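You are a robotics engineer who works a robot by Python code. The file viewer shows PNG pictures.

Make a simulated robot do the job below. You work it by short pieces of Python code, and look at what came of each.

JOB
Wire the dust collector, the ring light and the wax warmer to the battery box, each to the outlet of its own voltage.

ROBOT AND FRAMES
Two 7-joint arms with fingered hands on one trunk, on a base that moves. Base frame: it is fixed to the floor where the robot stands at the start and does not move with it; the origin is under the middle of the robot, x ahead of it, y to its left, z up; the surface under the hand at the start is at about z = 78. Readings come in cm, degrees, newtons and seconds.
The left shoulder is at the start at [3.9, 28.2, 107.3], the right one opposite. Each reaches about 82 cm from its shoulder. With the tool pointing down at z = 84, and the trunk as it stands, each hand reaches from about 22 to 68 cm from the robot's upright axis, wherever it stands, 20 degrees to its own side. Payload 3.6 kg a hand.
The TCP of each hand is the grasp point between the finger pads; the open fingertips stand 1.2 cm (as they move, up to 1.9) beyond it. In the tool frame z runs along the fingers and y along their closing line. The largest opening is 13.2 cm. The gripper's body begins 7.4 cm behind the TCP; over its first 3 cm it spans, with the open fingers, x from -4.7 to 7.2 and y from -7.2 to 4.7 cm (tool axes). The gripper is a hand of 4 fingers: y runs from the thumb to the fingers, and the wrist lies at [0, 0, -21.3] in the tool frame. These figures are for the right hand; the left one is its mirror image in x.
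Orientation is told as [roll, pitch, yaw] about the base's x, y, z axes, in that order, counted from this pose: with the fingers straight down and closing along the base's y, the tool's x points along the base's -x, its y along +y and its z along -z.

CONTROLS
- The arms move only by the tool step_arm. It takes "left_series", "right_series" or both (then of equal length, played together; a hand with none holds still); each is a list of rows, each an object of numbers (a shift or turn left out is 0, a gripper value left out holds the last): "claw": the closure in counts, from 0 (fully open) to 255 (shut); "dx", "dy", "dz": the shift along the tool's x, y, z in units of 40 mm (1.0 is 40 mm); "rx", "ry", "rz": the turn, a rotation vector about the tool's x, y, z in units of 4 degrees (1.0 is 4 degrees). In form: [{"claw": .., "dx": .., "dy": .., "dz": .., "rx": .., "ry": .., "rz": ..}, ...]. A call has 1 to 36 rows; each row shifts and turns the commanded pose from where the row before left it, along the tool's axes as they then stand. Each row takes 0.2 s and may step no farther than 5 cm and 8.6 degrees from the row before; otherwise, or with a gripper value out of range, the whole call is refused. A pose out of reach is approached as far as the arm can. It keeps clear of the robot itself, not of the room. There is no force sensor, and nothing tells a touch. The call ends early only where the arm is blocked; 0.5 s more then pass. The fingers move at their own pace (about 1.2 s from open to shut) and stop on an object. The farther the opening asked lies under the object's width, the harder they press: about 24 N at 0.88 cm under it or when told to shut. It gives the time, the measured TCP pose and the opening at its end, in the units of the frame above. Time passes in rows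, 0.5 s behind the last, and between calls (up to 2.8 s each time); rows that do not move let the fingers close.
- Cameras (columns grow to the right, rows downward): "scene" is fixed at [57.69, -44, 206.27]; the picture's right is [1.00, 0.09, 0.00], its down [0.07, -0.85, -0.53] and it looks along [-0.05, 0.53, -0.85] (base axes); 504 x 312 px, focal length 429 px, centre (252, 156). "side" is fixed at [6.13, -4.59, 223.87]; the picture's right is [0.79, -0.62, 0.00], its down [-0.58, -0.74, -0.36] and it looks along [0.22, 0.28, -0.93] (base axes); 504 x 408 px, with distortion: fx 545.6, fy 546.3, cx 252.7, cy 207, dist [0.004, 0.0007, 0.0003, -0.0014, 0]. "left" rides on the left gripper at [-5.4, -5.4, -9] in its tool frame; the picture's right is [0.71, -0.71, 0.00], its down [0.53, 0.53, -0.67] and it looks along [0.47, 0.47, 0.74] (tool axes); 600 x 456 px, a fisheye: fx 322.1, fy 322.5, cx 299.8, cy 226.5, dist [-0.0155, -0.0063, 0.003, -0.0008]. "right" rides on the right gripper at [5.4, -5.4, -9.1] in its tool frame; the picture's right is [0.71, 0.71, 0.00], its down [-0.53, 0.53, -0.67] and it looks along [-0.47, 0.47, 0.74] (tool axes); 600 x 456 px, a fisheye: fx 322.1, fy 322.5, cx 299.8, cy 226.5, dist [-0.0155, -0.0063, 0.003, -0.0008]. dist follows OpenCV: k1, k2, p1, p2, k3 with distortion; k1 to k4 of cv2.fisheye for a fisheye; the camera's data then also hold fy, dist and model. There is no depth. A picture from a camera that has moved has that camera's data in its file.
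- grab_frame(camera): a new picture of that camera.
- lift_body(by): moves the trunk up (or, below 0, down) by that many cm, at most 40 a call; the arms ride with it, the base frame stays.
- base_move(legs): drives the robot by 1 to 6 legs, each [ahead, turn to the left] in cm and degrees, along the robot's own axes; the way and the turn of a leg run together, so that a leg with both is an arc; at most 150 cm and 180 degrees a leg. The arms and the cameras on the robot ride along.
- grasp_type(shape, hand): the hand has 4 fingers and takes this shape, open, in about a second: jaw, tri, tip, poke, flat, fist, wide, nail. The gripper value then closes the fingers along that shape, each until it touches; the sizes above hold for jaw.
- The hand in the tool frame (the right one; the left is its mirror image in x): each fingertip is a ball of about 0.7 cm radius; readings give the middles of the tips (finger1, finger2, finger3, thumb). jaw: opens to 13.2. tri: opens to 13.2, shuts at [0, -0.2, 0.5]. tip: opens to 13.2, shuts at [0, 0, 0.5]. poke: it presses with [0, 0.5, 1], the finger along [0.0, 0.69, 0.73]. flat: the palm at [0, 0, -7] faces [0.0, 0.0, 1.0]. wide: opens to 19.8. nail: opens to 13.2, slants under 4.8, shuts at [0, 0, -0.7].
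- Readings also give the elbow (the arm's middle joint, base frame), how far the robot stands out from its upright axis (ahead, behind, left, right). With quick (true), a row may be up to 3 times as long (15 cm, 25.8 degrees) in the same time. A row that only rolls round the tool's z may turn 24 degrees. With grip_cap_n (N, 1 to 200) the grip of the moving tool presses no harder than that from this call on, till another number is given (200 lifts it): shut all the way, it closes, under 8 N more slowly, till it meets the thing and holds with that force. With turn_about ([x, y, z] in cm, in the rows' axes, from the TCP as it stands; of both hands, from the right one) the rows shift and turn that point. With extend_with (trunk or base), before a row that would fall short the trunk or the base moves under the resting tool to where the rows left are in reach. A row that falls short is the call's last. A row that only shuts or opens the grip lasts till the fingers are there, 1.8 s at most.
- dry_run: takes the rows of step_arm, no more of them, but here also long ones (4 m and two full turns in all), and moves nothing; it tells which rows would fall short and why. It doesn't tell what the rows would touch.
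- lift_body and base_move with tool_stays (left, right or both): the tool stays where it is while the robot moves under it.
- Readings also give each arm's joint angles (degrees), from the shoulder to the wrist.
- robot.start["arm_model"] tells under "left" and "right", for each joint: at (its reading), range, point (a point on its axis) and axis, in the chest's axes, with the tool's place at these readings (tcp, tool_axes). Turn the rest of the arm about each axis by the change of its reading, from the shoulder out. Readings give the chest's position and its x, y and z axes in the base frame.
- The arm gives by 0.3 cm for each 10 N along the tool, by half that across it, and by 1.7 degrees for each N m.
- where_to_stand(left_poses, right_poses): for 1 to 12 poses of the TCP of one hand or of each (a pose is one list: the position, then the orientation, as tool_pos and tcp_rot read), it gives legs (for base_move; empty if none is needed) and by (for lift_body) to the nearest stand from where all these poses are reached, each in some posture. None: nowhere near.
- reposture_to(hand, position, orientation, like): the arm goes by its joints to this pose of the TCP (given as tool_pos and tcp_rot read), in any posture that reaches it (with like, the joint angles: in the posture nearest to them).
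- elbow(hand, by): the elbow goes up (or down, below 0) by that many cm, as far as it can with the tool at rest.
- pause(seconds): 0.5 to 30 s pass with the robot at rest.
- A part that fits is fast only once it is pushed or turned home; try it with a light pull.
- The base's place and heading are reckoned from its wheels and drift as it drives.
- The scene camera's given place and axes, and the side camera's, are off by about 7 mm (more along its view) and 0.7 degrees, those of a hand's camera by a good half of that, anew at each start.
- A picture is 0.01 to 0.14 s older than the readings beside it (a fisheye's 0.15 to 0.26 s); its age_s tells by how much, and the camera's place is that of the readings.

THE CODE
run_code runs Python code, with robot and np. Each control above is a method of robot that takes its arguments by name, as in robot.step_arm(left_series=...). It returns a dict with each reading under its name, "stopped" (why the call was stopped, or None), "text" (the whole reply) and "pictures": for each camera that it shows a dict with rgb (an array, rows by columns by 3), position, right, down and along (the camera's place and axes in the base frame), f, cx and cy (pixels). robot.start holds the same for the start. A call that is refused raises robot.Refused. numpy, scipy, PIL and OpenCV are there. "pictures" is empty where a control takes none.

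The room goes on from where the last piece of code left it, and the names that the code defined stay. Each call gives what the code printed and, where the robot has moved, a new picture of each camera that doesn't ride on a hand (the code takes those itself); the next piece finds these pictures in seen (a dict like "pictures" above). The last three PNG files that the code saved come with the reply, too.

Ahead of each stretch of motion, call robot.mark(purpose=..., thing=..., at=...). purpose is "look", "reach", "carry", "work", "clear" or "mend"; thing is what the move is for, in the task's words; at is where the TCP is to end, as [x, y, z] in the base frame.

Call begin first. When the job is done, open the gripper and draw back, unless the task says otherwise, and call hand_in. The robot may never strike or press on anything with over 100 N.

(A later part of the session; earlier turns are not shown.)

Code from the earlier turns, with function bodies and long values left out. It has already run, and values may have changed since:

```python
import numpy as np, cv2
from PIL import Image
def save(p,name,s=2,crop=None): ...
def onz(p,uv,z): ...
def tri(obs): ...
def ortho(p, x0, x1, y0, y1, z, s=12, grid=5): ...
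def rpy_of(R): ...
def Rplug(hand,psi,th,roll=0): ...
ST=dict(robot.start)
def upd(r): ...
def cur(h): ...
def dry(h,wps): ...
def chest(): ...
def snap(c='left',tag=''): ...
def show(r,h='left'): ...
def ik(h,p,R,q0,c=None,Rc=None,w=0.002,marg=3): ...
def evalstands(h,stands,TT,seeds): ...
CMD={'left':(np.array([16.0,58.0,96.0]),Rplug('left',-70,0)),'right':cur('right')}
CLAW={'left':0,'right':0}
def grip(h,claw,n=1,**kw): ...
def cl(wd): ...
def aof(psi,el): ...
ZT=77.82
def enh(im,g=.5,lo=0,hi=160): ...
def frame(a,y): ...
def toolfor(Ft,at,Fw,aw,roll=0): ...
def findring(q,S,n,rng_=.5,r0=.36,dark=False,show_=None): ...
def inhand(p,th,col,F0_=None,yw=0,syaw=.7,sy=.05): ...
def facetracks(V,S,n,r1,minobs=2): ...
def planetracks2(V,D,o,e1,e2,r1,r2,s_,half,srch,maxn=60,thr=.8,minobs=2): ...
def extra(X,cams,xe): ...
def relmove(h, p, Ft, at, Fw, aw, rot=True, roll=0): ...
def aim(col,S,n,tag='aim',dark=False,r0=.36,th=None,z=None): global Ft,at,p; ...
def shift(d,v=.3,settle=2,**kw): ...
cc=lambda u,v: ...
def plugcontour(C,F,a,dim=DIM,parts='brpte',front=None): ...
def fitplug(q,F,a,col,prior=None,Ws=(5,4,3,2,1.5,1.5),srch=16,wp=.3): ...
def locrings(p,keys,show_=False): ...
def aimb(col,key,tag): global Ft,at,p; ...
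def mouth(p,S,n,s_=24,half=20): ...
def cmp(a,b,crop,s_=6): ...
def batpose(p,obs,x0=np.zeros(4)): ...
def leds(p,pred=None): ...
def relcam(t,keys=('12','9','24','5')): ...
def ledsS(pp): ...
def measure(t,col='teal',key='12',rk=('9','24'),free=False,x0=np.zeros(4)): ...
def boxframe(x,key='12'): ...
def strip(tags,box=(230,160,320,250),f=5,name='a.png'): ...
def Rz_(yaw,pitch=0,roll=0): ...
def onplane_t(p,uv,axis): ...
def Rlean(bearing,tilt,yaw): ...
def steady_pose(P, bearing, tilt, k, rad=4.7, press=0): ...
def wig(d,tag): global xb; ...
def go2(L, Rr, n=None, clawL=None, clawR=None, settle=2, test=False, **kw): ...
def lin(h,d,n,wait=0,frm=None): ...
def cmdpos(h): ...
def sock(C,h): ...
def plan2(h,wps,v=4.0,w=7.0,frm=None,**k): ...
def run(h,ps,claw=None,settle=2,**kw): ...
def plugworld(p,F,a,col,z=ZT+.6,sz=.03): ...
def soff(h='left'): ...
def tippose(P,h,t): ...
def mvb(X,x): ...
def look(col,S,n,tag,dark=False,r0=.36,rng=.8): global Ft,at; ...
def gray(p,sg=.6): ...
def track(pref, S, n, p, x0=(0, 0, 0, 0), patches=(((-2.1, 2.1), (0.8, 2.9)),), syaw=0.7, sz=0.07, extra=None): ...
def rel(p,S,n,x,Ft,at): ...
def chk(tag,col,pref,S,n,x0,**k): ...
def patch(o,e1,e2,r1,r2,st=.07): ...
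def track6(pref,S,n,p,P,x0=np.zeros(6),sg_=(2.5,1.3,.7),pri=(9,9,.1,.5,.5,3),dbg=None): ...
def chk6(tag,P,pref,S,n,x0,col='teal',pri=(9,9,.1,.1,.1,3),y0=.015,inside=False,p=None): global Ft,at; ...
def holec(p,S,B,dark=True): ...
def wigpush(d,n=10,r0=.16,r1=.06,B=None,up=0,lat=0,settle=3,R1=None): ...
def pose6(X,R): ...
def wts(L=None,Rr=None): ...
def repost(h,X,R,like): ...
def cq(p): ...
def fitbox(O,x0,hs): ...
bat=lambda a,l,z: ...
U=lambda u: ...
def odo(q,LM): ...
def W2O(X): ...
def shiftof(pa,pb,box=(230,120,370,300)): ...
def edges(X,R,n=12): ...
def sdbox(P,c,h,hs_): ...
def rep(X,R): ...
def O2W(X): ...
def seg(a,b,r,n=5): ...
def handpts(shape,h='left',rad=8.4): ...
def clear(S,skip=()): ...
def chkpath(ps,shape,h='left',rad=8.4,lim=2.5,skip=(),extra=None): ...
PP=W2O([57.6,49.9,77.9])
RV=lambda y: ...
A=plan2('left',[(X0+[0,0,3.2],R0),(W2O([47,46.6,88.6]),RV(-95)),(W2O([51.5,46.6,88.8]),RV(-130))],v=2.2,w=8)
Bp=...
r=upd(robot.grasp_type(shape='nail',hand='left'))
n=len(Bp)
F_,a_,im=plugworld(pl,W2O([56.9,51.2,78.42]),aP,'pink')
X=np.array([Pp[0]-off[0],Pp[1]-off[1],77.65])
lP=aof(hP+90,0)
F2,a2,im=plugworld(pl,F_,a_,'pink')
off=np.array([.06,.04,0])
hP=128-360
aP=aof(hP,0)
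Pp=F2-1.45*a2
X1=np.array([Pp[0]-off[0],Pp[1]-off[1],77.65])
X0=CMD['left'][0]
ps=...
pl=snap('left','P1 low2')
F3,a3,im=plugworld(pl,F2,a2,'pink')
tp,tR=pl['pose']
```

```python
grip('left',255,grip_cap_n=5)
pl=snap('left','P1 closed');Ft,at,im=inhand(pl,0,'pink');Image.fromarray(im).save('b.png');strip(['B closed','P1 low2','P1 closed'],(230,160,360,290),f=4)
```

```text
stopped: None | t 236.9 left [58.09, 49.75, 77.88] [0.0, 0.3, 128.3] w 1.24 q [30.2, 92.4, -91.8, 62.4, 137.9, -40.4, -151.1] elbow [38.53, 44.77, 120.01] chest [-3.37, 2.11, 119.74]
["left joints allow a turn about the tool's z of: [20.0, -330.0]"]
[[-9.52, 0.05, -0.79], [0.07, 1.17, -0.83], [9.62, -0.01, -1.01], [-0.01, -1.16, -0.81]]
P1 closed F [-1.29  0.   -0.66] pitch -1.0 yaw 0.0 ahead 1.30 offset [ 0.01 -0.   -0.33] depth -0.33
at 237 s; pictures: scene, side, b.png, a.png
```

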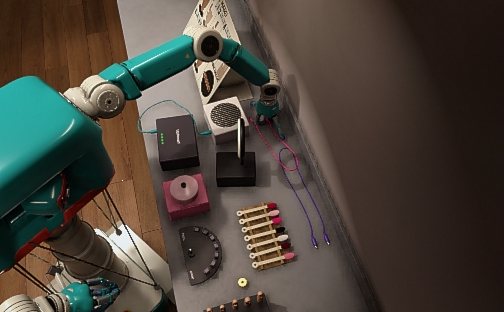

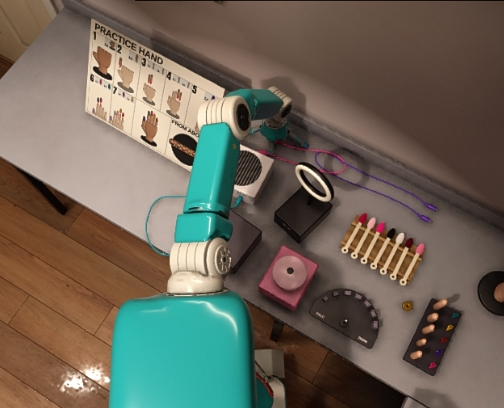

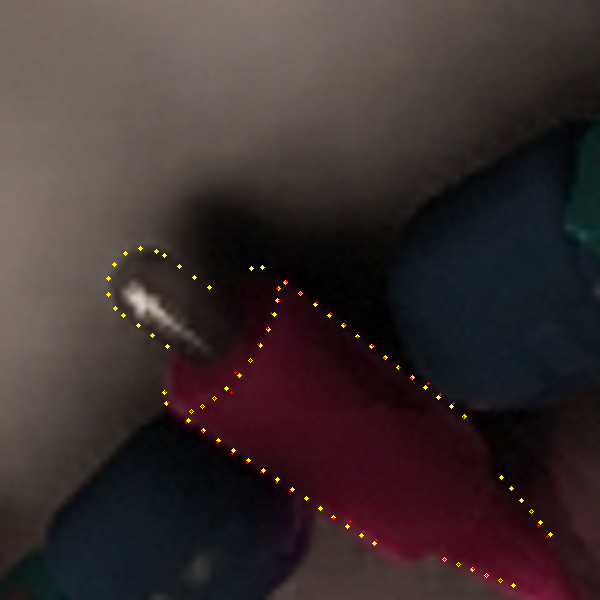

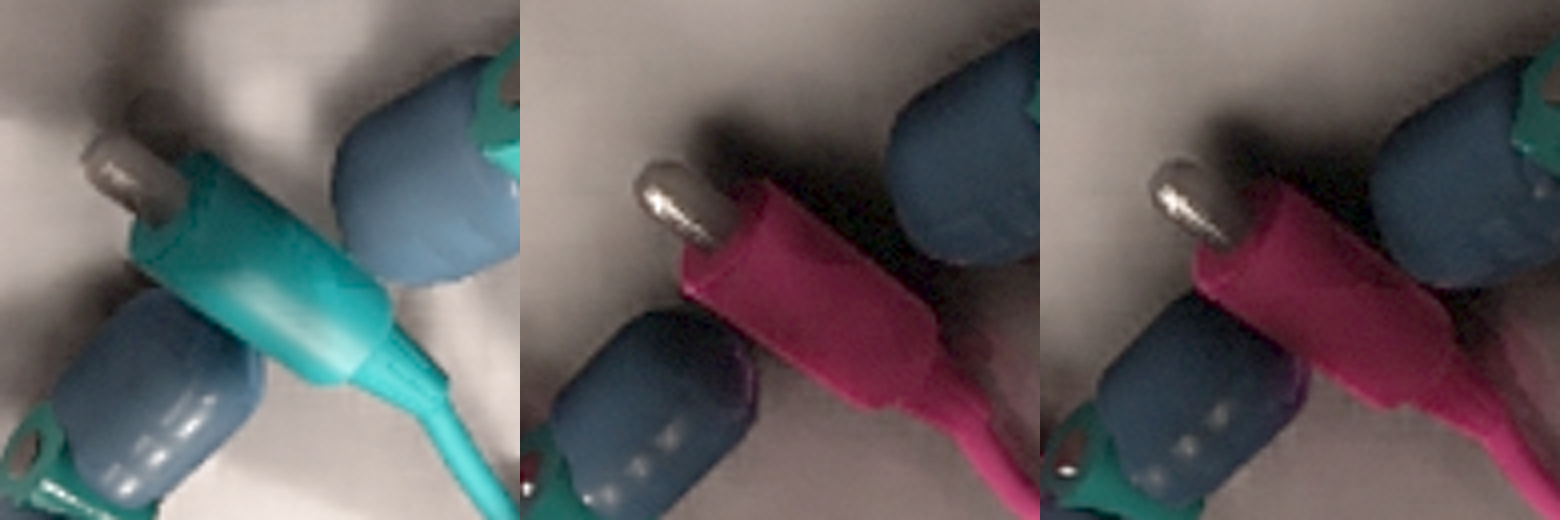

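```python
X0,R0=CMD['left']
L1=[(X0+[0,0,z_],R0) for z_ in (.6,1.4,2.4,3.8)]
L1+=plan2('left',[(X0+[-.8,-1,8],RV(-226)),(np.array([54.5,46.5,94.]),RV(-195)),(np.array([53,46,104.]),RV(-145)),(np.array([52.5,45.5,114.]),Rplug('left',-85,0))],v=2.6,w=8,frm=L1[-1],ease=False)
print(len(L1));chkpath(L1,'nail');print(dry('left',L1))
sh=lambda ps,d:[(X+d,R) for X,R in ps]
L2=plan2('left',[(np.array([52,45.5,130.]),Rplug('left',-35,15)),(np.array([50,45.5,138.]),Rplug('left',5,35)),(np.array([38,44.5,139.]),Rplug('left',30,45))],v=2.4,w=7,frm=(L1[-1][0]+[0,0,7],L1[-1][1]))
print(len(L2));print(dry('left',L1[3::4]+sh(L2,[0,0,-7])))
q=np.array(ST['left_joint angles']);c,Rc=chest()
for X,R in (L1+sh(L2,[0,0,-7]))[::3]:
    q,e,P=ik('left',X,R,q);print(X.round(0),q.round(0),round(e,2),P[3].round(0))
```

```text
24
clear {'dust': (2.22, 3), 'stand': (2.32, 0), 'wall': (2.29, 0), 'table': (0.45, 0)}
every row is in reach
left fingertips at the last pose, as now bent (base frame): [[53.5, 35.9, 114.5], [53.9, 45.5, 114.5], [51.8, 55.0, 114.8], [51.5, 45.3, 114.5]]
21
left hand would fall short: row 25, 26, 27 (row 25: joint 2, 6 at its end (1 is at the shoulder); short by 0.8 cm and 1.0 degrees; another posture of the arm reaches the last pose; with extend_with the robot looks for a place from which the rows are in reach)
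left fingertips at the last pose, as now bent (base frame): [[43.5, 47.5, 139.0], [37.1, 45.2, 132.3], [31.7, 40.7, 125.6], [38.3, 43.1, 132.3]]
[58. 50. 78.] [  31.   93.  -92.   63.  137.  -41. -151.] 0.0 [ 38.  45. 120.]
[58. 50. 81.] [  33.   98.  -92.   68.  135.  -42. -148.] 0.0 [ 38.  45. 123.]
[56. 48. 88.] [  36.  110.  -88.   83.  126.  -46. -124.] 0.0 [ 35.  47. 129.]
[54. 46. 94.] [ 36. 120. -82.  93. 124. -50. -96.] 0.0 [ 31.  47. 133.]
[54. 46. 99.] [ 35. 127. -77.  97. 126. -55. -73.] 0.0 [ 29.  47. 136.]
[ 53.  46. 104.] [ 32. 132. -72.  97. 130. -60. -52.] 0.0 [ 27.  46. 138.]
[ 53.  46. 108.] [ 28. 136. -66.  96. 134. -64. -31.] 0.0 [ 26.  45. 140.]
[ 53.  46. 112.] [ 24. 141. -62.  94. 140. -68. -11.] 0.0 [ 25.  44. 142.]
[ 52.  46. 115.] [ 20. 144. -59.  92. 145. -70.   4.] 0.0 [ 25.  42. 143.]
[ 52.  46. 118.] [ 34. 144. -63.  90. 142. -76.  24.] 0.0 [ 22.  44. 142.]
[ 52.  46. 121.] [ 50. 144. -65.  89. 135. -82.  48.] 0.0 [ 20.  47. 140.]
[ 52.  46. 125.] [ 73. 144. -65.  93. 121. -88.  75.] 0.0 [ 18.  50. 135.]
[ 51.  46. 129.] [ 90. 144. -62.  99. 107. -95. 100.] 0.0 [ 18.  52. 131.]
[ 49.  45. 131.] [ 104.  144.  -61.  109.   94. -103.  121.] 0.0 [ 18.  53. 128.]
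[ 42.  45. 132.] [ 102.  144.  -52.  120.   91. -112.  141.] 3.08 [ 18.  53. 129.]
at 237 s; pictures: scene, side
```

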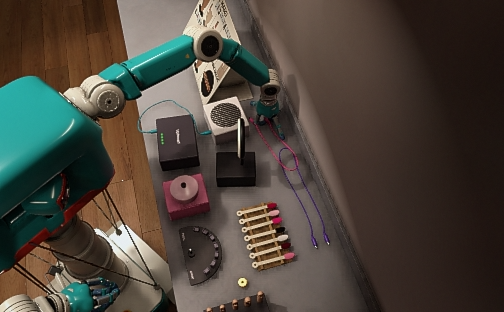

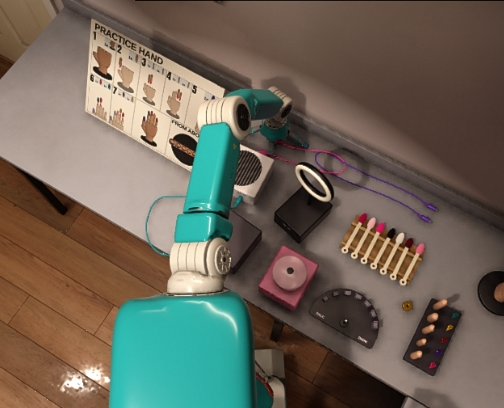

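```python
seeds=[[50,110,-65,100,120,-80,50],[62,56,-55,110,82,-96,86],[90,80,-60,110,80,-90,90]]
for cz in (127,133,139):
  for X in ([38,44.5,138],):
    TT=[('',X,h_,t_) for h_ in(-40,-15,10,30) for t_ in(0,25,45,65)]
    Q,mg,P=evalstands('left',[(-3.7,2.5,-36.4,cz),(-3.8,0,-8,cz),(-3.8,-2,22.4,cz)],TT,seeds)
    for j,t in enumerate(TT):
        print(cz,t[2:],mg[:,j].max(1).round(0),Q[0,j,mg[0,j].argmax()].round(0),Q[2,j,mg[2,j].argmax()].round(0))
```

```text
127 (-40, 0) [-4. -0.  3.] [  69.  147.  -49.   99.  127. -115.   68.] [ 121.   37. -107.   24.  126. -112.   39.]
127 (-40, 25) [-4. 19. 22.] [ 103.  147.  -55.  103.  123. -115.   76.] [113.  60. -82.  56. 125. -93.  54.]
127 (-40, 45) [-6. 23. 33.] [ 130.  147.  -59.  107.  119. -115.   82.] [ 92.  68. -54.  70. 121. -82.  58.]
127 (-40, 65) [-8. 12. 44.] [ 156.  147.  -61.  113.  114. -115.   86.] [ 69.  67. -26.  80. 119. -71.  58.]
127 (-15, 0) [-4. -0.  3.] [  69.  147.  -49.   99.  127. -115.   93.] [ 121.   37. -107.   24.  126. -112.   64.]
127 (-15, 25) [-4. 23. 28.] [ 104.  147.  -52.  110.  116. -115.  102.] [115.  64. -83.  68. 117. -87.  85.]
127 (-15, 45) [-6. 20. 44.] [ 131.  147.  -55.  120.  107. -115.  104.] [ 95.  75. -58.  88. 106. -71.  92.]
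127 (-15, 65) [-9.  7. 43.] [ 156.  147.  -57.  129.  100. -115.  102.] [ 66.  74. -27. 101.  92. -58.  97.]
127 (10, 0) [-4. -0.  3.] [  69.  147.  -49.   99.  127. -115.  118.] [ 121.   37. -107.   24.  126. -112.   89.]
127 (10, 25) [-4. 10. 30.] [  99.  147.  -49.  116.  111. -115.  127.] [119.  64. -88.  74. 109. -85. 114.]
127 (10, 45) [-6. 22. 42.] [ 122.  147.  -52.  130.   99. -115.  128.] [104.  74. -68.  97.  89. -73. 128.]
127 (10, 65) [-9.  6. 31.] [ 147.  147.  -55.  144.   86. -115.  122.] [ 72.  71. -32. 113.  61. -73. 135.]
127 (30, 0) [-4. -0.  3.] [  69.  147.  -49.   99.  127. -115.  138.] [ 122.   37. -107.   24.  126. -112.  109.]
127 (30, 25) [-4.  5. 29.] [  92.  147.  -47.  118.  109. -115.  147.] [125.  61. -96.  75. 107. -86. 135.]
127 (30, 45) [-5. 14. 21.] [ 108.  147.  -48.  134.   95. -115.  149.] [110.  69. -74.  98.  80. -83. 151.]
127 (30, 65) [-7.  4. 20.] [ 127.  147.  -54.  144.   77. -115.  144.] [ 79.  62. -37. 114.  45. -95. 151.]
133 (-40, 0) [-3.  5. 14.] [  85.  147.  -62.  110.  120. -115.   73.] [ 118.   46. -104.   48.  125. -101.   50.]
133 (-40, 25) [-7. 28. 28.] [ 118.  147.  -67.  114.  117. -115.   78.] [104.  64. -77.  68. 121. -87.  57.]
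133 (-40, 45) [-11.  18.  39.] [ 142.  147.  -67.  118.  115. -115.   81.] [ 82.  70. -50.  78. 118. -76.  59.]
133 (-40, 65) [-16.   8.  46.] [ 164.  147.  -63.  122.  114. -115.   83.] [ 59.  67. -24.  85. 118. -66.  56.]
133 (-15, 0) [-3.  5. 14.] [  85.  147.  -62.  110.  120. -115.   98.] [ 118.   46. -104.   48.  125. -101.   75.]
133 (-15, 25) [-8. 27. 34.] [ 119.  147.  -64.  121.  110. -115.  104.] [106.  67. -78.  79. 112. -81.  89.]
133 (-15, 45) [-12.  14.  49.] [ 144.  147.  -63.  131.  104. -115.  103.] [ 84.  76. -54.  95. 101. -66.  95.]
133 (-15, 65) [-17.   2.  38.] [ 167.  147.  -57.  139.  102. -115.   99.] [ 56.  74. -25. 106.  88. -52.  97.]
133 (10, 0) [-3.  5. 14.] [  85.  147.  -62.  110.  120. -115.  123.] [ 118.   46. -104.   48.  125. -101.  100.]
133 (10, 25) [-7. 26. 35.] [ 114.  147.  -62.  127.  105. -115.  129.] [111.  67. -85.  84. 104. -80. 119.]
133 (10, 45) [-12.  12.  40.] [ 136.  147.  -62.  141.   95. -115.  127.] [ 89.  74. -57. 104.  80. -73. 132.]
133 (10, 65) [-15.  -1.  26.] [ 158.  147.  -60.  144.   85. -115.  118.] [ 58.  65. -24. 118.  52. -74. 134.]
133 (30, 0) [-3.  5. 14.] [  85.  147.  -62.  110.  120. -115.  143.] [ 119.   46. -104.   48.  125. -101.  120.]
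133 (30, 25) [-6. 21. 30.] [ 107.  147.  -61.  129.  103. -115.  150.] [118.  64. -93.  85. 101. -81. 142.]
133 (30, 45) [-9.  8. 17.] [ 122.  147.  -61.  144.   89. -115.  150.] [ 94.  68. -61. 105.  70. -87. 155.]
133 (30, 65) [-12.  -3.  17.] [ 138.  147.  -67.  144.   70. -115.  142.] [ 65.  55. -29. 119.  34. -98. 148.]
139 (-40, 0) [-5. 12. 21.] [  92.  147.  -74.  119.  115. -111.   74.] [ 113.   51. -100.   60.  120.  -94.   56.]
139 (-40, 25) [-11.  25.  34.] [ 125.  147.  -77.  123.  111. -115.   75.] [ 95.  66. -73.  76. 117. -81.  59.]
139 (-40, 45) [-18.  15.  45.] [ 147.  147.  -73.  128.  111. -115.   76.] [ 73.  70. -47.  84. 116. -70.  58.]
139 (-40, 65) [-29.   5.  50.] [  71.  147. -106.  125.  164.  -69.   -1.] [ 49.  63. -19.  89. 113. -65.  53.]
139 (-15, 0) [-5. 12. 21.] [  92.  147.  -74.  119.  115. -111.   99.] [ 113.   51. -100.   60.  120.  -94.   81.]
139 (-15, 25) [-12.  23.  39.] [ 129.  147.  -75.  131.  104. -115.  102.] [ 97.  69. -74.  86. 106. -76.  92.]
139 (-15, 45) [-20.  11.  44.] [ 153.  147.  -68.  142.  102. -115.   99.] [ 69.  73. -43. 100.  92. -65.  97.]
139 (-15, 65) [-5.  1. 34.] [ -44.  147. -108.  140.   87.  115.  116.] [ 46.  72. -24. 110.  82. -47.  97.]
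139 (10, 0) [-5. 12. 21.] [  92.  147.  -74.  119.  115. -110.  124.] [ 113.   51. -100.   60.  121.  -94.  106.]
139 (10, 25) [-11.  22.  40.] [ 125.  147.  -74.  137.   98. -115.  129.] [102.  68. -81.  92.  98. -75. 124.]
139 (10, 45) [-16.   6.  35.] [ 130.  147.  -71.  144.   92. -107.  126.] [ 75.  72. -49. 109.  71. -73. 134.]
139 (10, 65) [-9. -5. 23.] [ -58.  147. -104.  144.  105.  113.  130.] [ 46.  58. -19. 121.  43. -74. 131.]
139 (30, 0) [-5. 12. 22.] [  91.  147.  -74.  119.  115. -110.  144.] [ 113.   50. -101.   60.  121.  -93.  125.]
139 (30, 25) [-9. 16. 25.] [ 118.  147.  -74.  139.   95. -115.  151.] [109.  65. -89.  92.  94. -78. 147.]
139 (30, 45) [-12.   1.  17.] [ 130.  147.  -75.  144.   80. -115.  149.] [ 76.  63. -47. 110.  58. -92. 155.]
139 (30, 65) [-15.  -6.  17.] [ 135.  147.  -81.  144.   59. -111.  146.] [ 52.  45. -23. 122.  21. -98. 142.]
at 237 s; pictures: none, as the robot has not moved
```

```python
for X in ([51,45.5,137],[51,45.5,122],[48,45.5,137]):
    TT=[('',X,h_,t_) for h_ in(-15,10) for t_ in(25,45,65)]
    Q,mg,P=evalstands('left',[(-3.7,2.5,-36.4,127),(-3.8,0,-8,127),(-3.8,-2,22.4,127)],TT,seeds)
    for j,t in enumerate(TT):
        print(X,t[2:],mg[:,j].max(1).round(0),Q[0,j,mg[0,j].argmax()].round(0),Q[2,j,mg[2,j].argmax()].round(0))
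```

```text
[51, 45.5, 137] (-15, 25) [ 6. 23. -2.] [ 87. 141. -60.  93. 111. -99.  91.] [113.  27. -70.   3. 100. -91.  57.]
[51, 45.5, 137] (-15, 45) [-1. 42. 42.] [120. 147. -73. 107.  98. -95.  95.] [100.  49. -59.  47. 101. -73.  75.]
[51, 45.5, 137] (-15, 65) [-9. 27. 64.] [146. 147. -80. 120.  86. -92.  92.] [ 84.  58. -49.  70.  96. -51.  82.]
[51, 45.5, 137] (10, 25) [ 6. 22. -1.] [ 82. 141. -56.  99. 104. -99. 119.] [113.  28. -73.  11.  94. -88.  87.]
[51, 45.5, 137] (10, 45) [ 0. 35. 45.] [111. 147. -69. 117.  85. -96. 124.] [103.  51. -67.  61.  84. -70. 113.]
[51, 45.5, 137] (10, 65) [-8. 25. 48.] [136. 147. -81. 133.  66. -92. 122.] [ 81.  52. -41.  83.  53. -65. 124.]
[51, 45.5, 122] (-15, 25) [-4. 43. 37.] [ 88. 147. -87. 113. 108. -72.  90.] [ 95.  40. -71.  39. 101. -78.  72.]
[51, 45.5, 122] (-15, 45) [-15.  34.  57.] [ 69. 147. -93. 125. 126. -33.  72.] [ 81.  53. -58.  67.  93. -58.  82.]
[51, 45.5, 122] (-15, 65) [-8. 28. 64.] [ -6. 147. -92. 129.  95.  65. 123.] [ 60.  52. -35.  80.  80. -45.  82.]
[51, 45.5, 122] (10, 25) [-2. 38. 40.] [ 89. 147. -86. 119.  95. -76. 124.] [ 97.  42. -76.  50.  92. -75. 107.]
[51, 45.5, 122] (10, 45) [-13.  28.  49.] [ 82. 147. -90. 136.  79. -50. 135.] [ 79.  50. -54.  78.  64. -66. 122.]
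[51, 45.5, 122] (10, 65) [-14.  -1.  49.] [ 16. 147. -87. 144. 141.  38.  90.] [ 57.  43. -30.  92.  35. -61. 123.]
[48, 45.5, 137] (-15, 25) [ 2. 21. -0.] [  91.  145.  -60.   98.  111. -102.   93.] [113.  32. -75.  11. 106. -94.  60.]
[48, 45.5, 137] (-15, 45) [-2. 34. 43.] [ 126.  147.  -70.  111.   97. -102.   96.] [ 98.  56. -60.  60. 102. -72.  81.]
[48, 45.5, 137] (-15, 65) [-9. 22. 65.] [ 155.  147.  -76.  123.   85. -103.   93.] [ 82.  64. -48.  79.  96. -50.  86.]
[48, 45.5, 137] (10, 25) [ 2. 19. 27.] [  87.  145.  -57.  104.  105. -103.  121.] [114.  39. -82.  33. 103. -88.  97.]
[48, 45.5, 137] (10, 45) [-2. 36. 44.] [ 117.  147.  -68.  121.   86. -103.  124.] [102.  57. -68.  72.  85. -71. 118.]
[48, 45.5, 137] (10, 65) [-8. 21. 45.] [ 144.  147.  -78.  137.   67. -102.  119.] [ 78.  56. -39.  91.  54. -67. 127.]
at 237 s; pictures: none, as the robot has not moved
```

```python
L2=plan2('left',[(np.array([52.5,45.5,129.]),Rplug('left',-42,8)),(np.array([52,45.5,138.]),Rplug('left',-10,36))],v=2.2,w=7,frm=(L1[-1][0]+[0,0,7],L1[-1][1]))
t=dry('left',L1[3::4]+sh(L2,[0,0,-7]));print(t)
robot.mark(purpose='carry',thing='pink lead (lifted clear by its plug)',at=[52,45.5,138])
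run('left',L1,settle=1)
pl=snap('left','P1 up1');Ft,at,im=inhand(pl,0,'pink');save(pl,'c.png',2)
ps=snap('scene','P1 up1 s');pd=snap('side','P1 up1 d');save(ps,'a.png',4,(120,0,380,230));save(pd,'b.png',4,(180,30,450,260))
```

```text
every row is in reach
left fingertips at the last pose, as now bent (base frame): [[59.3, 44.1, 136.9], [52.0, 46.6, 131.4], [44.0, 46.9, 125.9], [51.5, 44.3, 131.4]]
stopped: None | t 242.2 left [52.5, 45.78, 113.96] [0.1, -0.2, -84.6] w 0.99 q [34.0, 139.4, -62.9, 92.8, 133.7, -75.0, 8.5] elbow [24.17, 45.24, 140.74] chest [-3.22, 2.18, 120.06]
["left joints allow a turn about the tool's z of: [190.0, -170.0]"]
  lag [-0.    0.28 -0.04] [-0.19 -0.12  0.4 ] tips [[-8.53, -0.04, -0.01], [0.03, 1.13, -0.8], [7.89, 0.03, 0.31], [-0.03, -1.1, -0.69]]
P1 up1 F [-1.68  0.01 -0.74] pitch -6.9 yaw 0.1 ahead 1.72 offset [ 0.03 -0.01 -0.23] depth -0.23
at 243 s; pictures: scene, side, c.png, a.png, b.png
```

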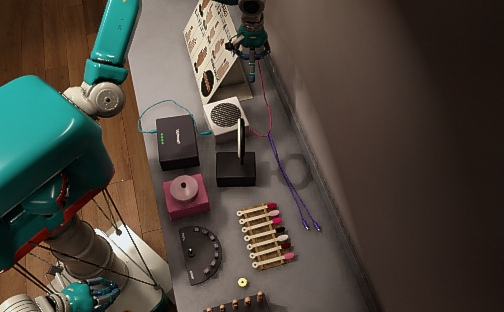

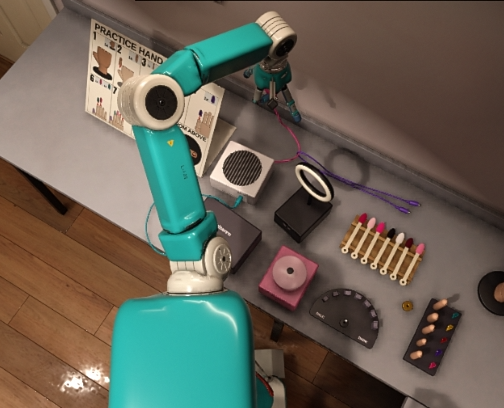

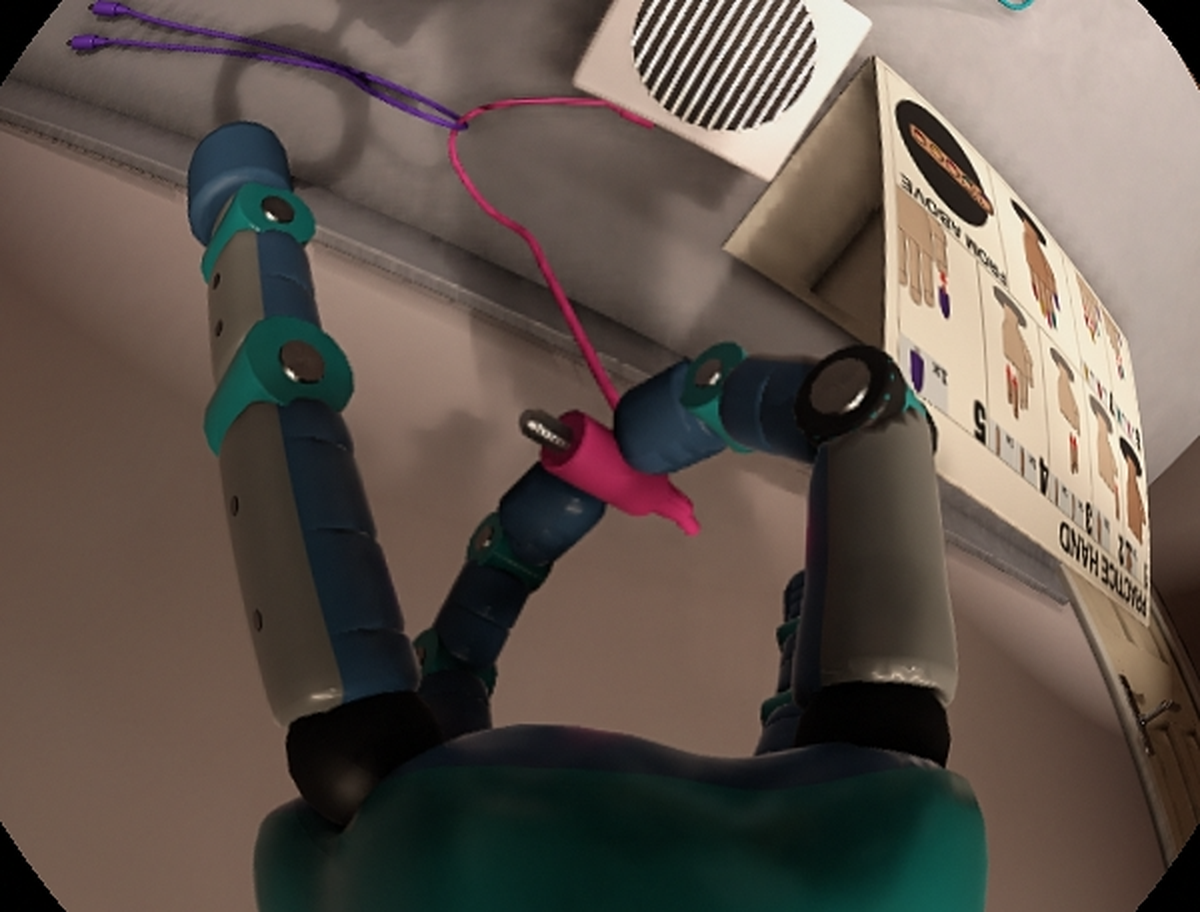

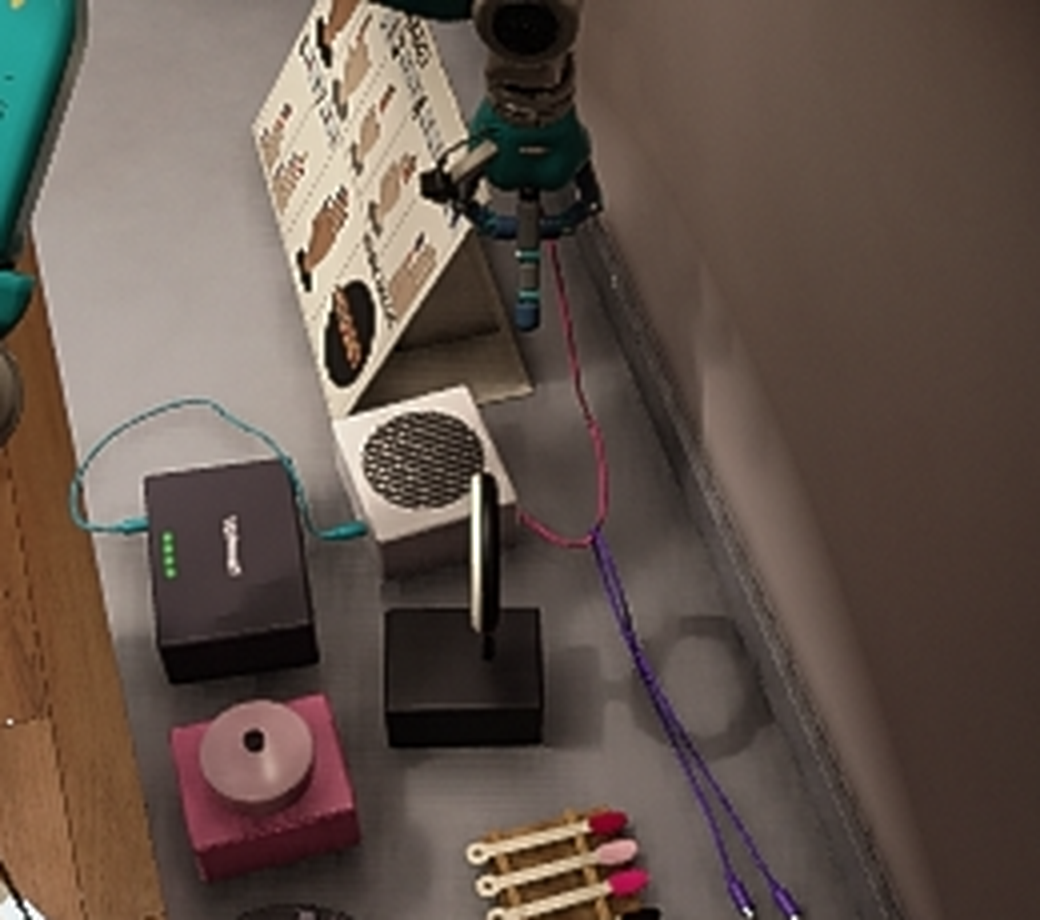

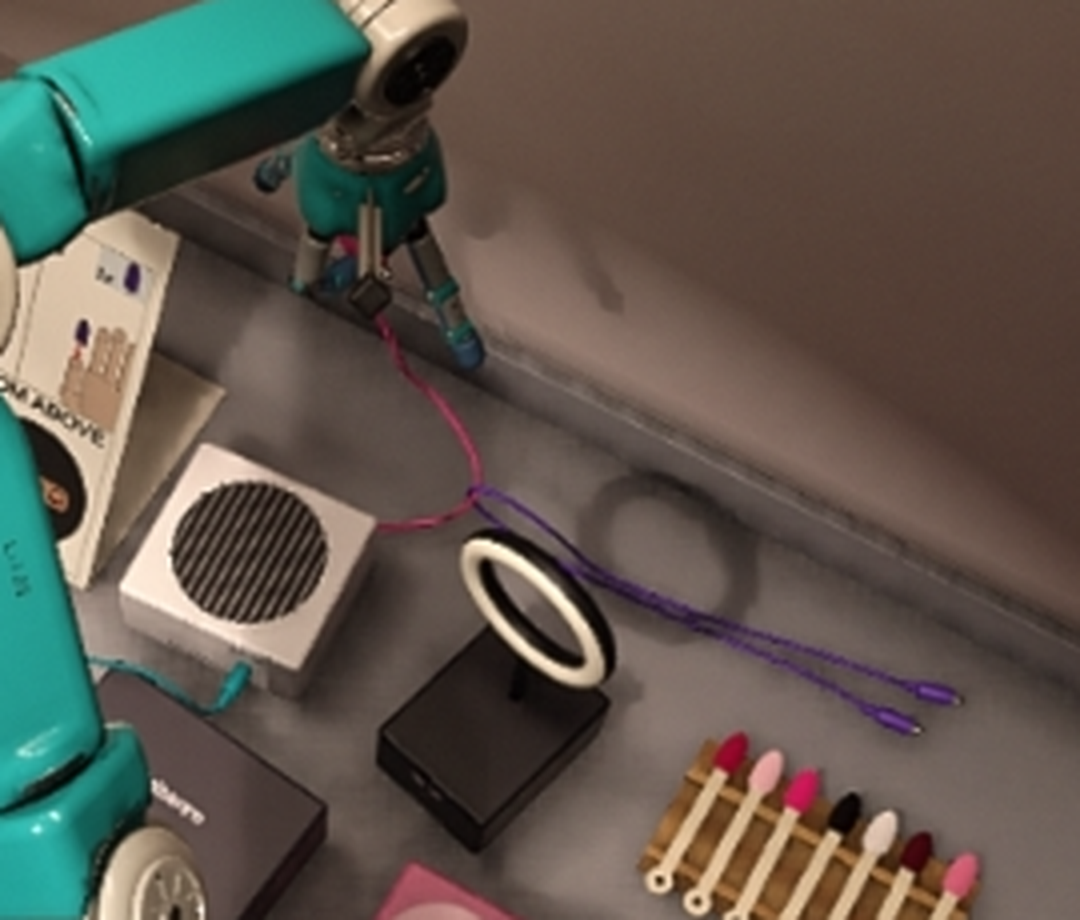

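```python
pl=snap('left','P1 up1b');save(pl,'a.png',8,(150,20,290,110))
Ft,at,im=inhand(pl,-10,'pink');Image.fromarray(im).save('b.png')
strip(['P1 closed','P1 up1','P1 up1b','B 18N'],(230,160,380,300),f=3,name='c.png')
print(tri([(cq(ps),np.array([598,540])/4+[120,0]-.375),(cq(pd),np.array([477,493])/4+[180,30]-.375)]))
print(onz(cq(ps),np.array([752,913])/4+[120,0]-.375,78.4),onz(cq(pd),np.array([922,730])/4+[180,30]-.375,78.4),onz(cq(pd),np.array([963,698])/4+[180,30]-.375,78.4))
```

```text
P1 up1b F [-1.19  0.02 -0.68] pitch -8.6 yaw -0.0 ahead 1.24 offset [ 0.03  0.   -0.2 ] depth -0.20
(array([59.19, 40.93, 83.03]), [[0.2, -0.2], [-0.0, 0.3]])
[73.53  9.22 78.4 ] [73.64  8.7  78.4 ] [77.63  8.62 78.4 ]
at 243 s; pictures: a.png, b.png, c.png
```

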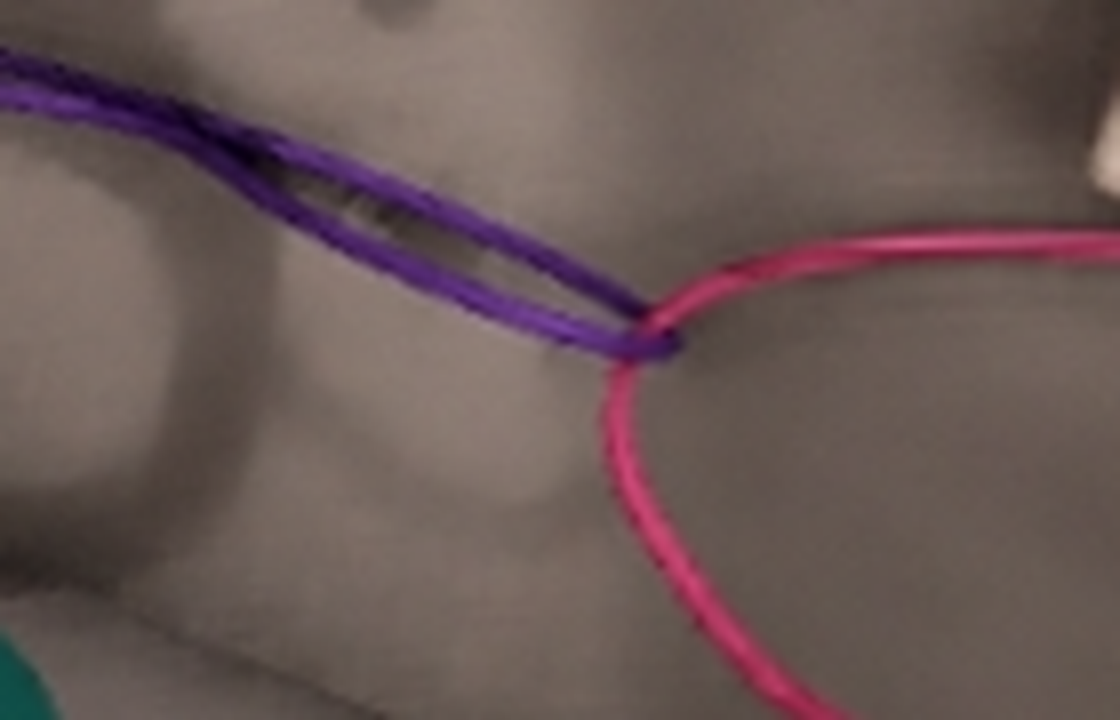

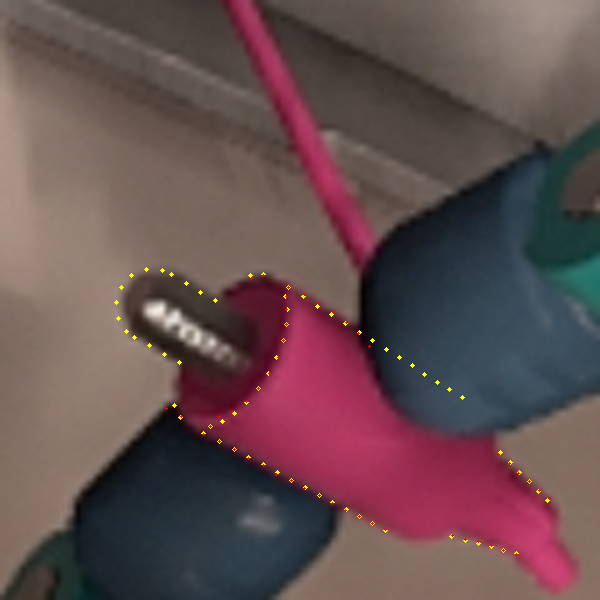

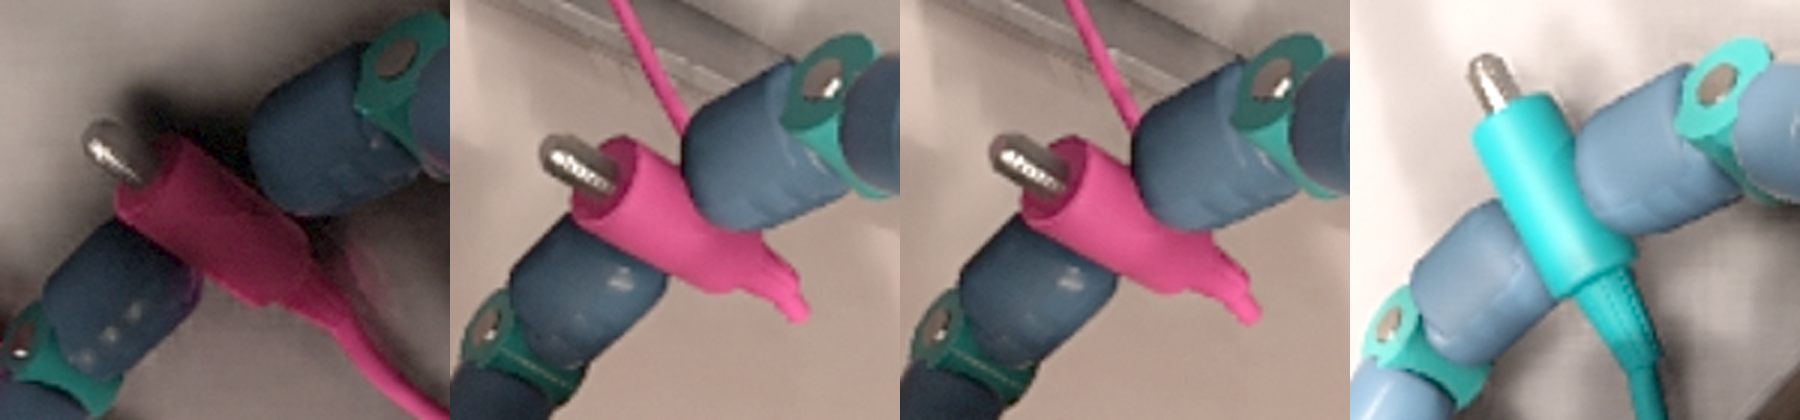

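```python
RR0=CMD['right'][1]
r=upd(robot.lift_body(by=7));show(r,'left')
CMD['left']=(cmdpos('left'),CMD['left'][1]);CMD['right']=(cmdpos('right'),cur('right')[1]);print(CMD['left'][0],cur('left')[0],rpy_of(CMD['left'][1]))
L2=plan2('left',[(np.array([54,44.5,130.]),Rplug('left',-42,8)),(np.array([53.5,44.5,138.]),Rplug('left',-12,35))],v=2.0,w=7)
print(dry('left',L2));run('left',L2,settle=3)
pl=snap('left','P1 up2');save(pl,'c.png',2)
ps=snap('scene','P1 up2 s');pd=snap('side','P1 up2 d');save(ps,'a.png',4,(120,0,380,230));save(pd,'b.png',4,(180,0,450,260))
```

```text
stopped: None | t 244.9 left [52.5, 45.48, 120.88] [-0.1, -0.2, -84.9] w 0.99 q [44.6, 136.4, -66.3, 93.1, 126.5, -79.8, 13.0] elbow [23.73, 47.25, 145.64] chest [-3.47, 2.29, 127.06]
[ 52.48  45.58 120.95] [ 52.5   45.48 120.88] [  0.   0. -85.]
every row is in reach
left fingertips at the last pose, as now bent (base frame): [[60.2, 43.1, 143.0], [53.3, 45.7, 138.7], [47.3, 45.9, 133.3], [52.8, 43.6, 138.6]]
stopped: None | t 249.4 left [53.39, 44.51, 137.89] [-0.2, -35.0, -11.8] w 0.99 q [74.2, 146.7, -59.0, 95.8, 118.2, -79.7, 91.4] elbow [16.14, 50.55, 142.28] chest [-3.57, 2.27, 127.1]
["left joints allow a turn about the tool's z of: [270.0, -80.0]"]
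  lag [-0.11  0.01 -0.11] [-0.16  0.03  0.09] tips [[-8.53, -0.04, -0.01], [0.03, 1.13, -0.8], [7.89, 0.03, 0.31], [-0.03, -1.1, -0.69]]
at 252 s; pictures: scene, side, c.png, a.png, b.png
```

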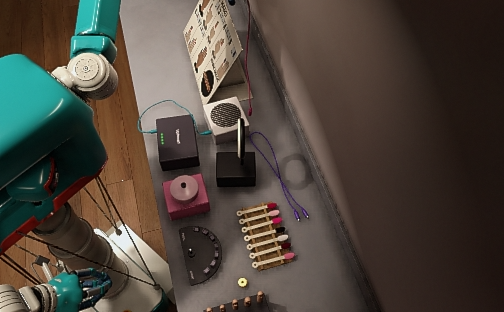

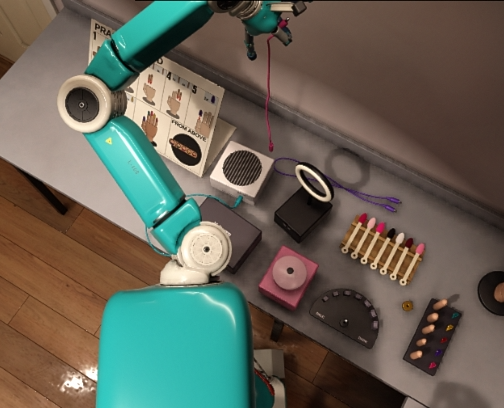

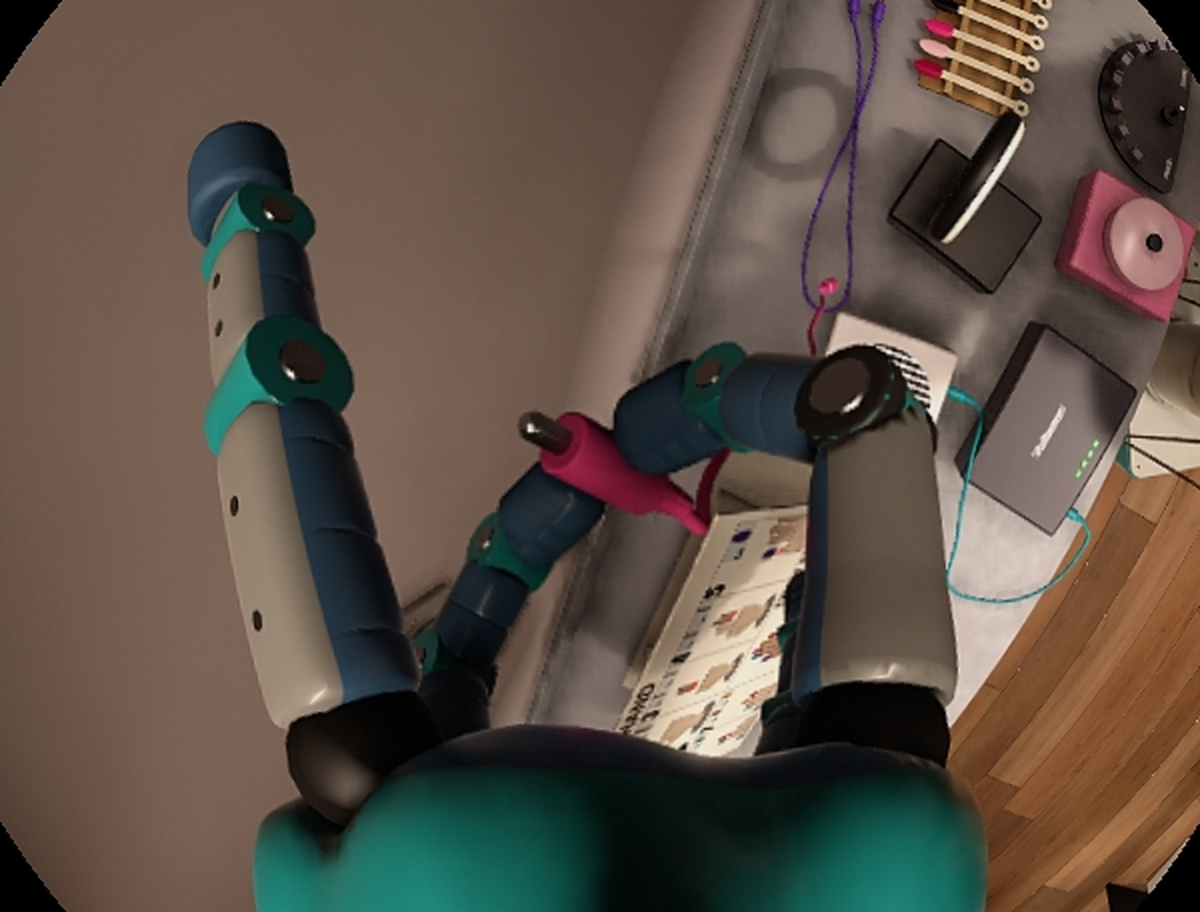

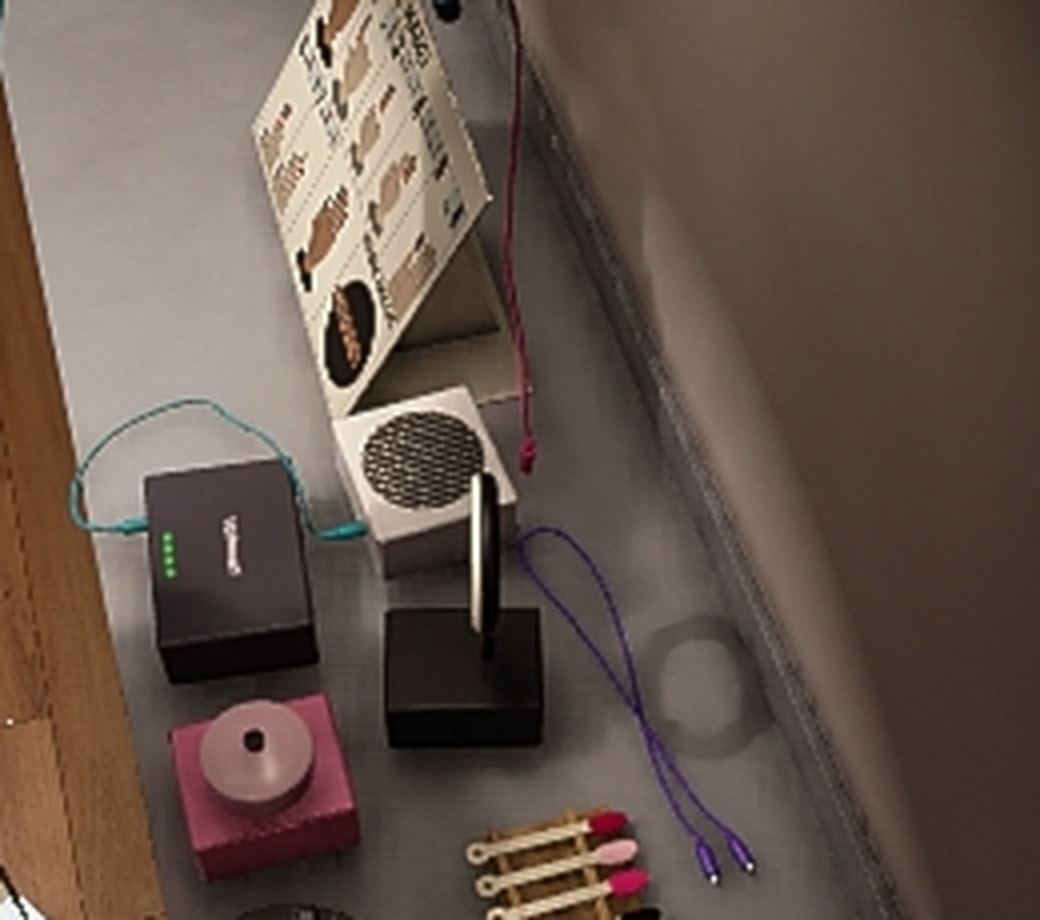

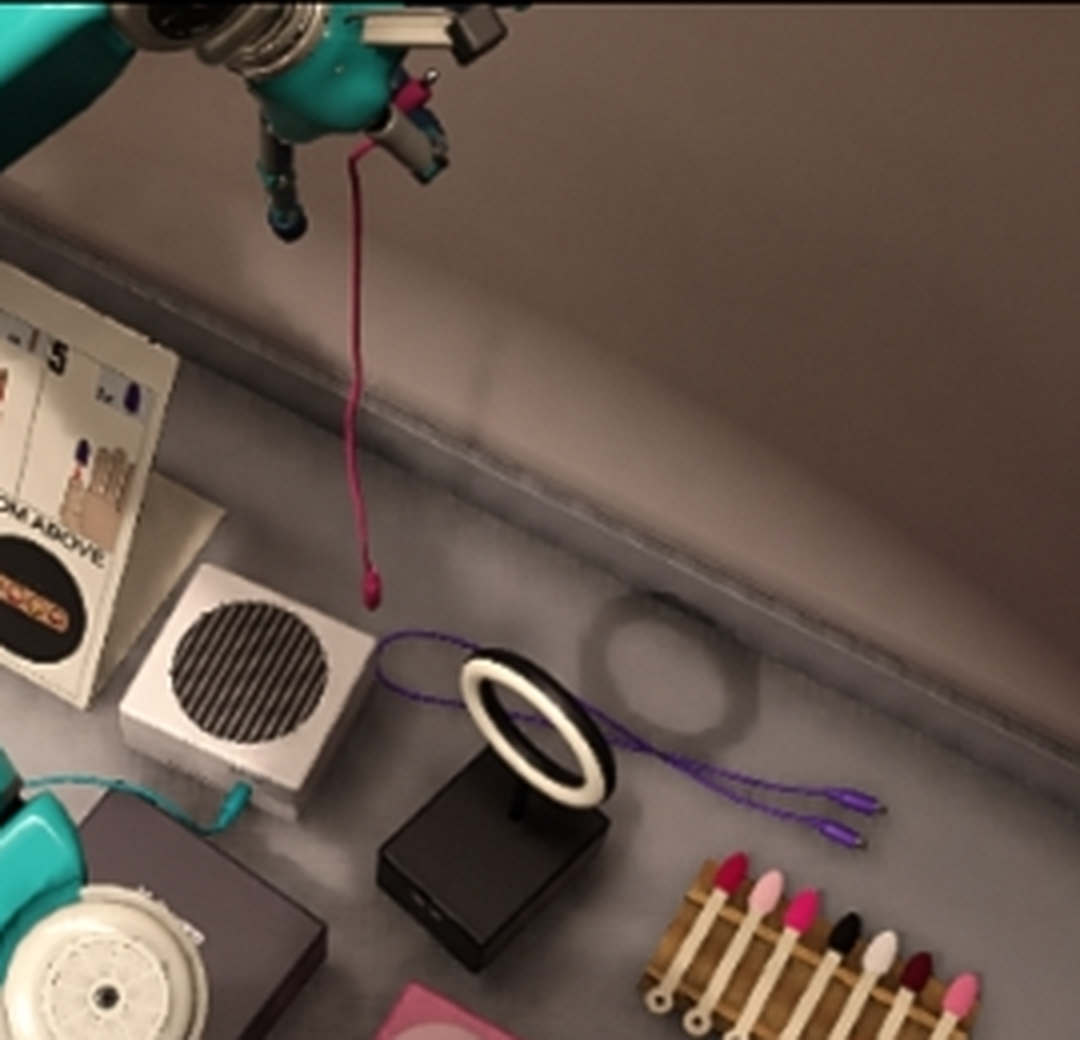

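```python
print(tri([(cq(ps),np.array([527,474])/4+[120,0]-.375),(cq(pd),np.array([373,610])/4+[180,0]-.375)]))
robot.mark(purpose='carry',thing='pink lead (base turns back to the battery)',at=[53.5,44.5,138])
r=upd(robot.base_move(legs=[[3.5,57]],tool_stays='left'));show(r,'left');show(r,'right');print(ST['robot x, y, heading'])
CMD['left']=(cmdpos('left'),cur('left')[1]);CMD['right']=(cmdpos('right'),cur('right')[1]);print(CMD['left'][0])
pl=snap('left','P1 turned');save(pl,'c.png',2);pr=snap('right','P1 turned r');save(pr,'b.png',2)
```

```text
(array([52.48, 44.61, 86.64]), [[-0.2, 0.3], [0.0, -0.4]])
stopped: None | t 261.4 left [51.92, 46.15, 138.07] [-0.4, -35.0, -9.8] w 0.99 q [98.5, 45.3, -41.5, 45.4, 81.5, -92.2, 80.0] elbow [16.27, 44.36, 139.09] chest [1.63, -2.9, 127.13]
stopped: None | t 261.4 right [34.92, 14.15, 111.06] [34.9, 30.2, -26.1] w 0.0 q [61.8, 35.9, -53.8, 121.8, 67.2, -64.2, 59.4] elbow [45.34, -27.28, 118.0] chest [1.63, -2.9, 127.13]
[1.45, -3.01, 22.4]
[ 51.96  46.18 137.97]
at 264 s; pictures: scene, side, c.png, b.png
```

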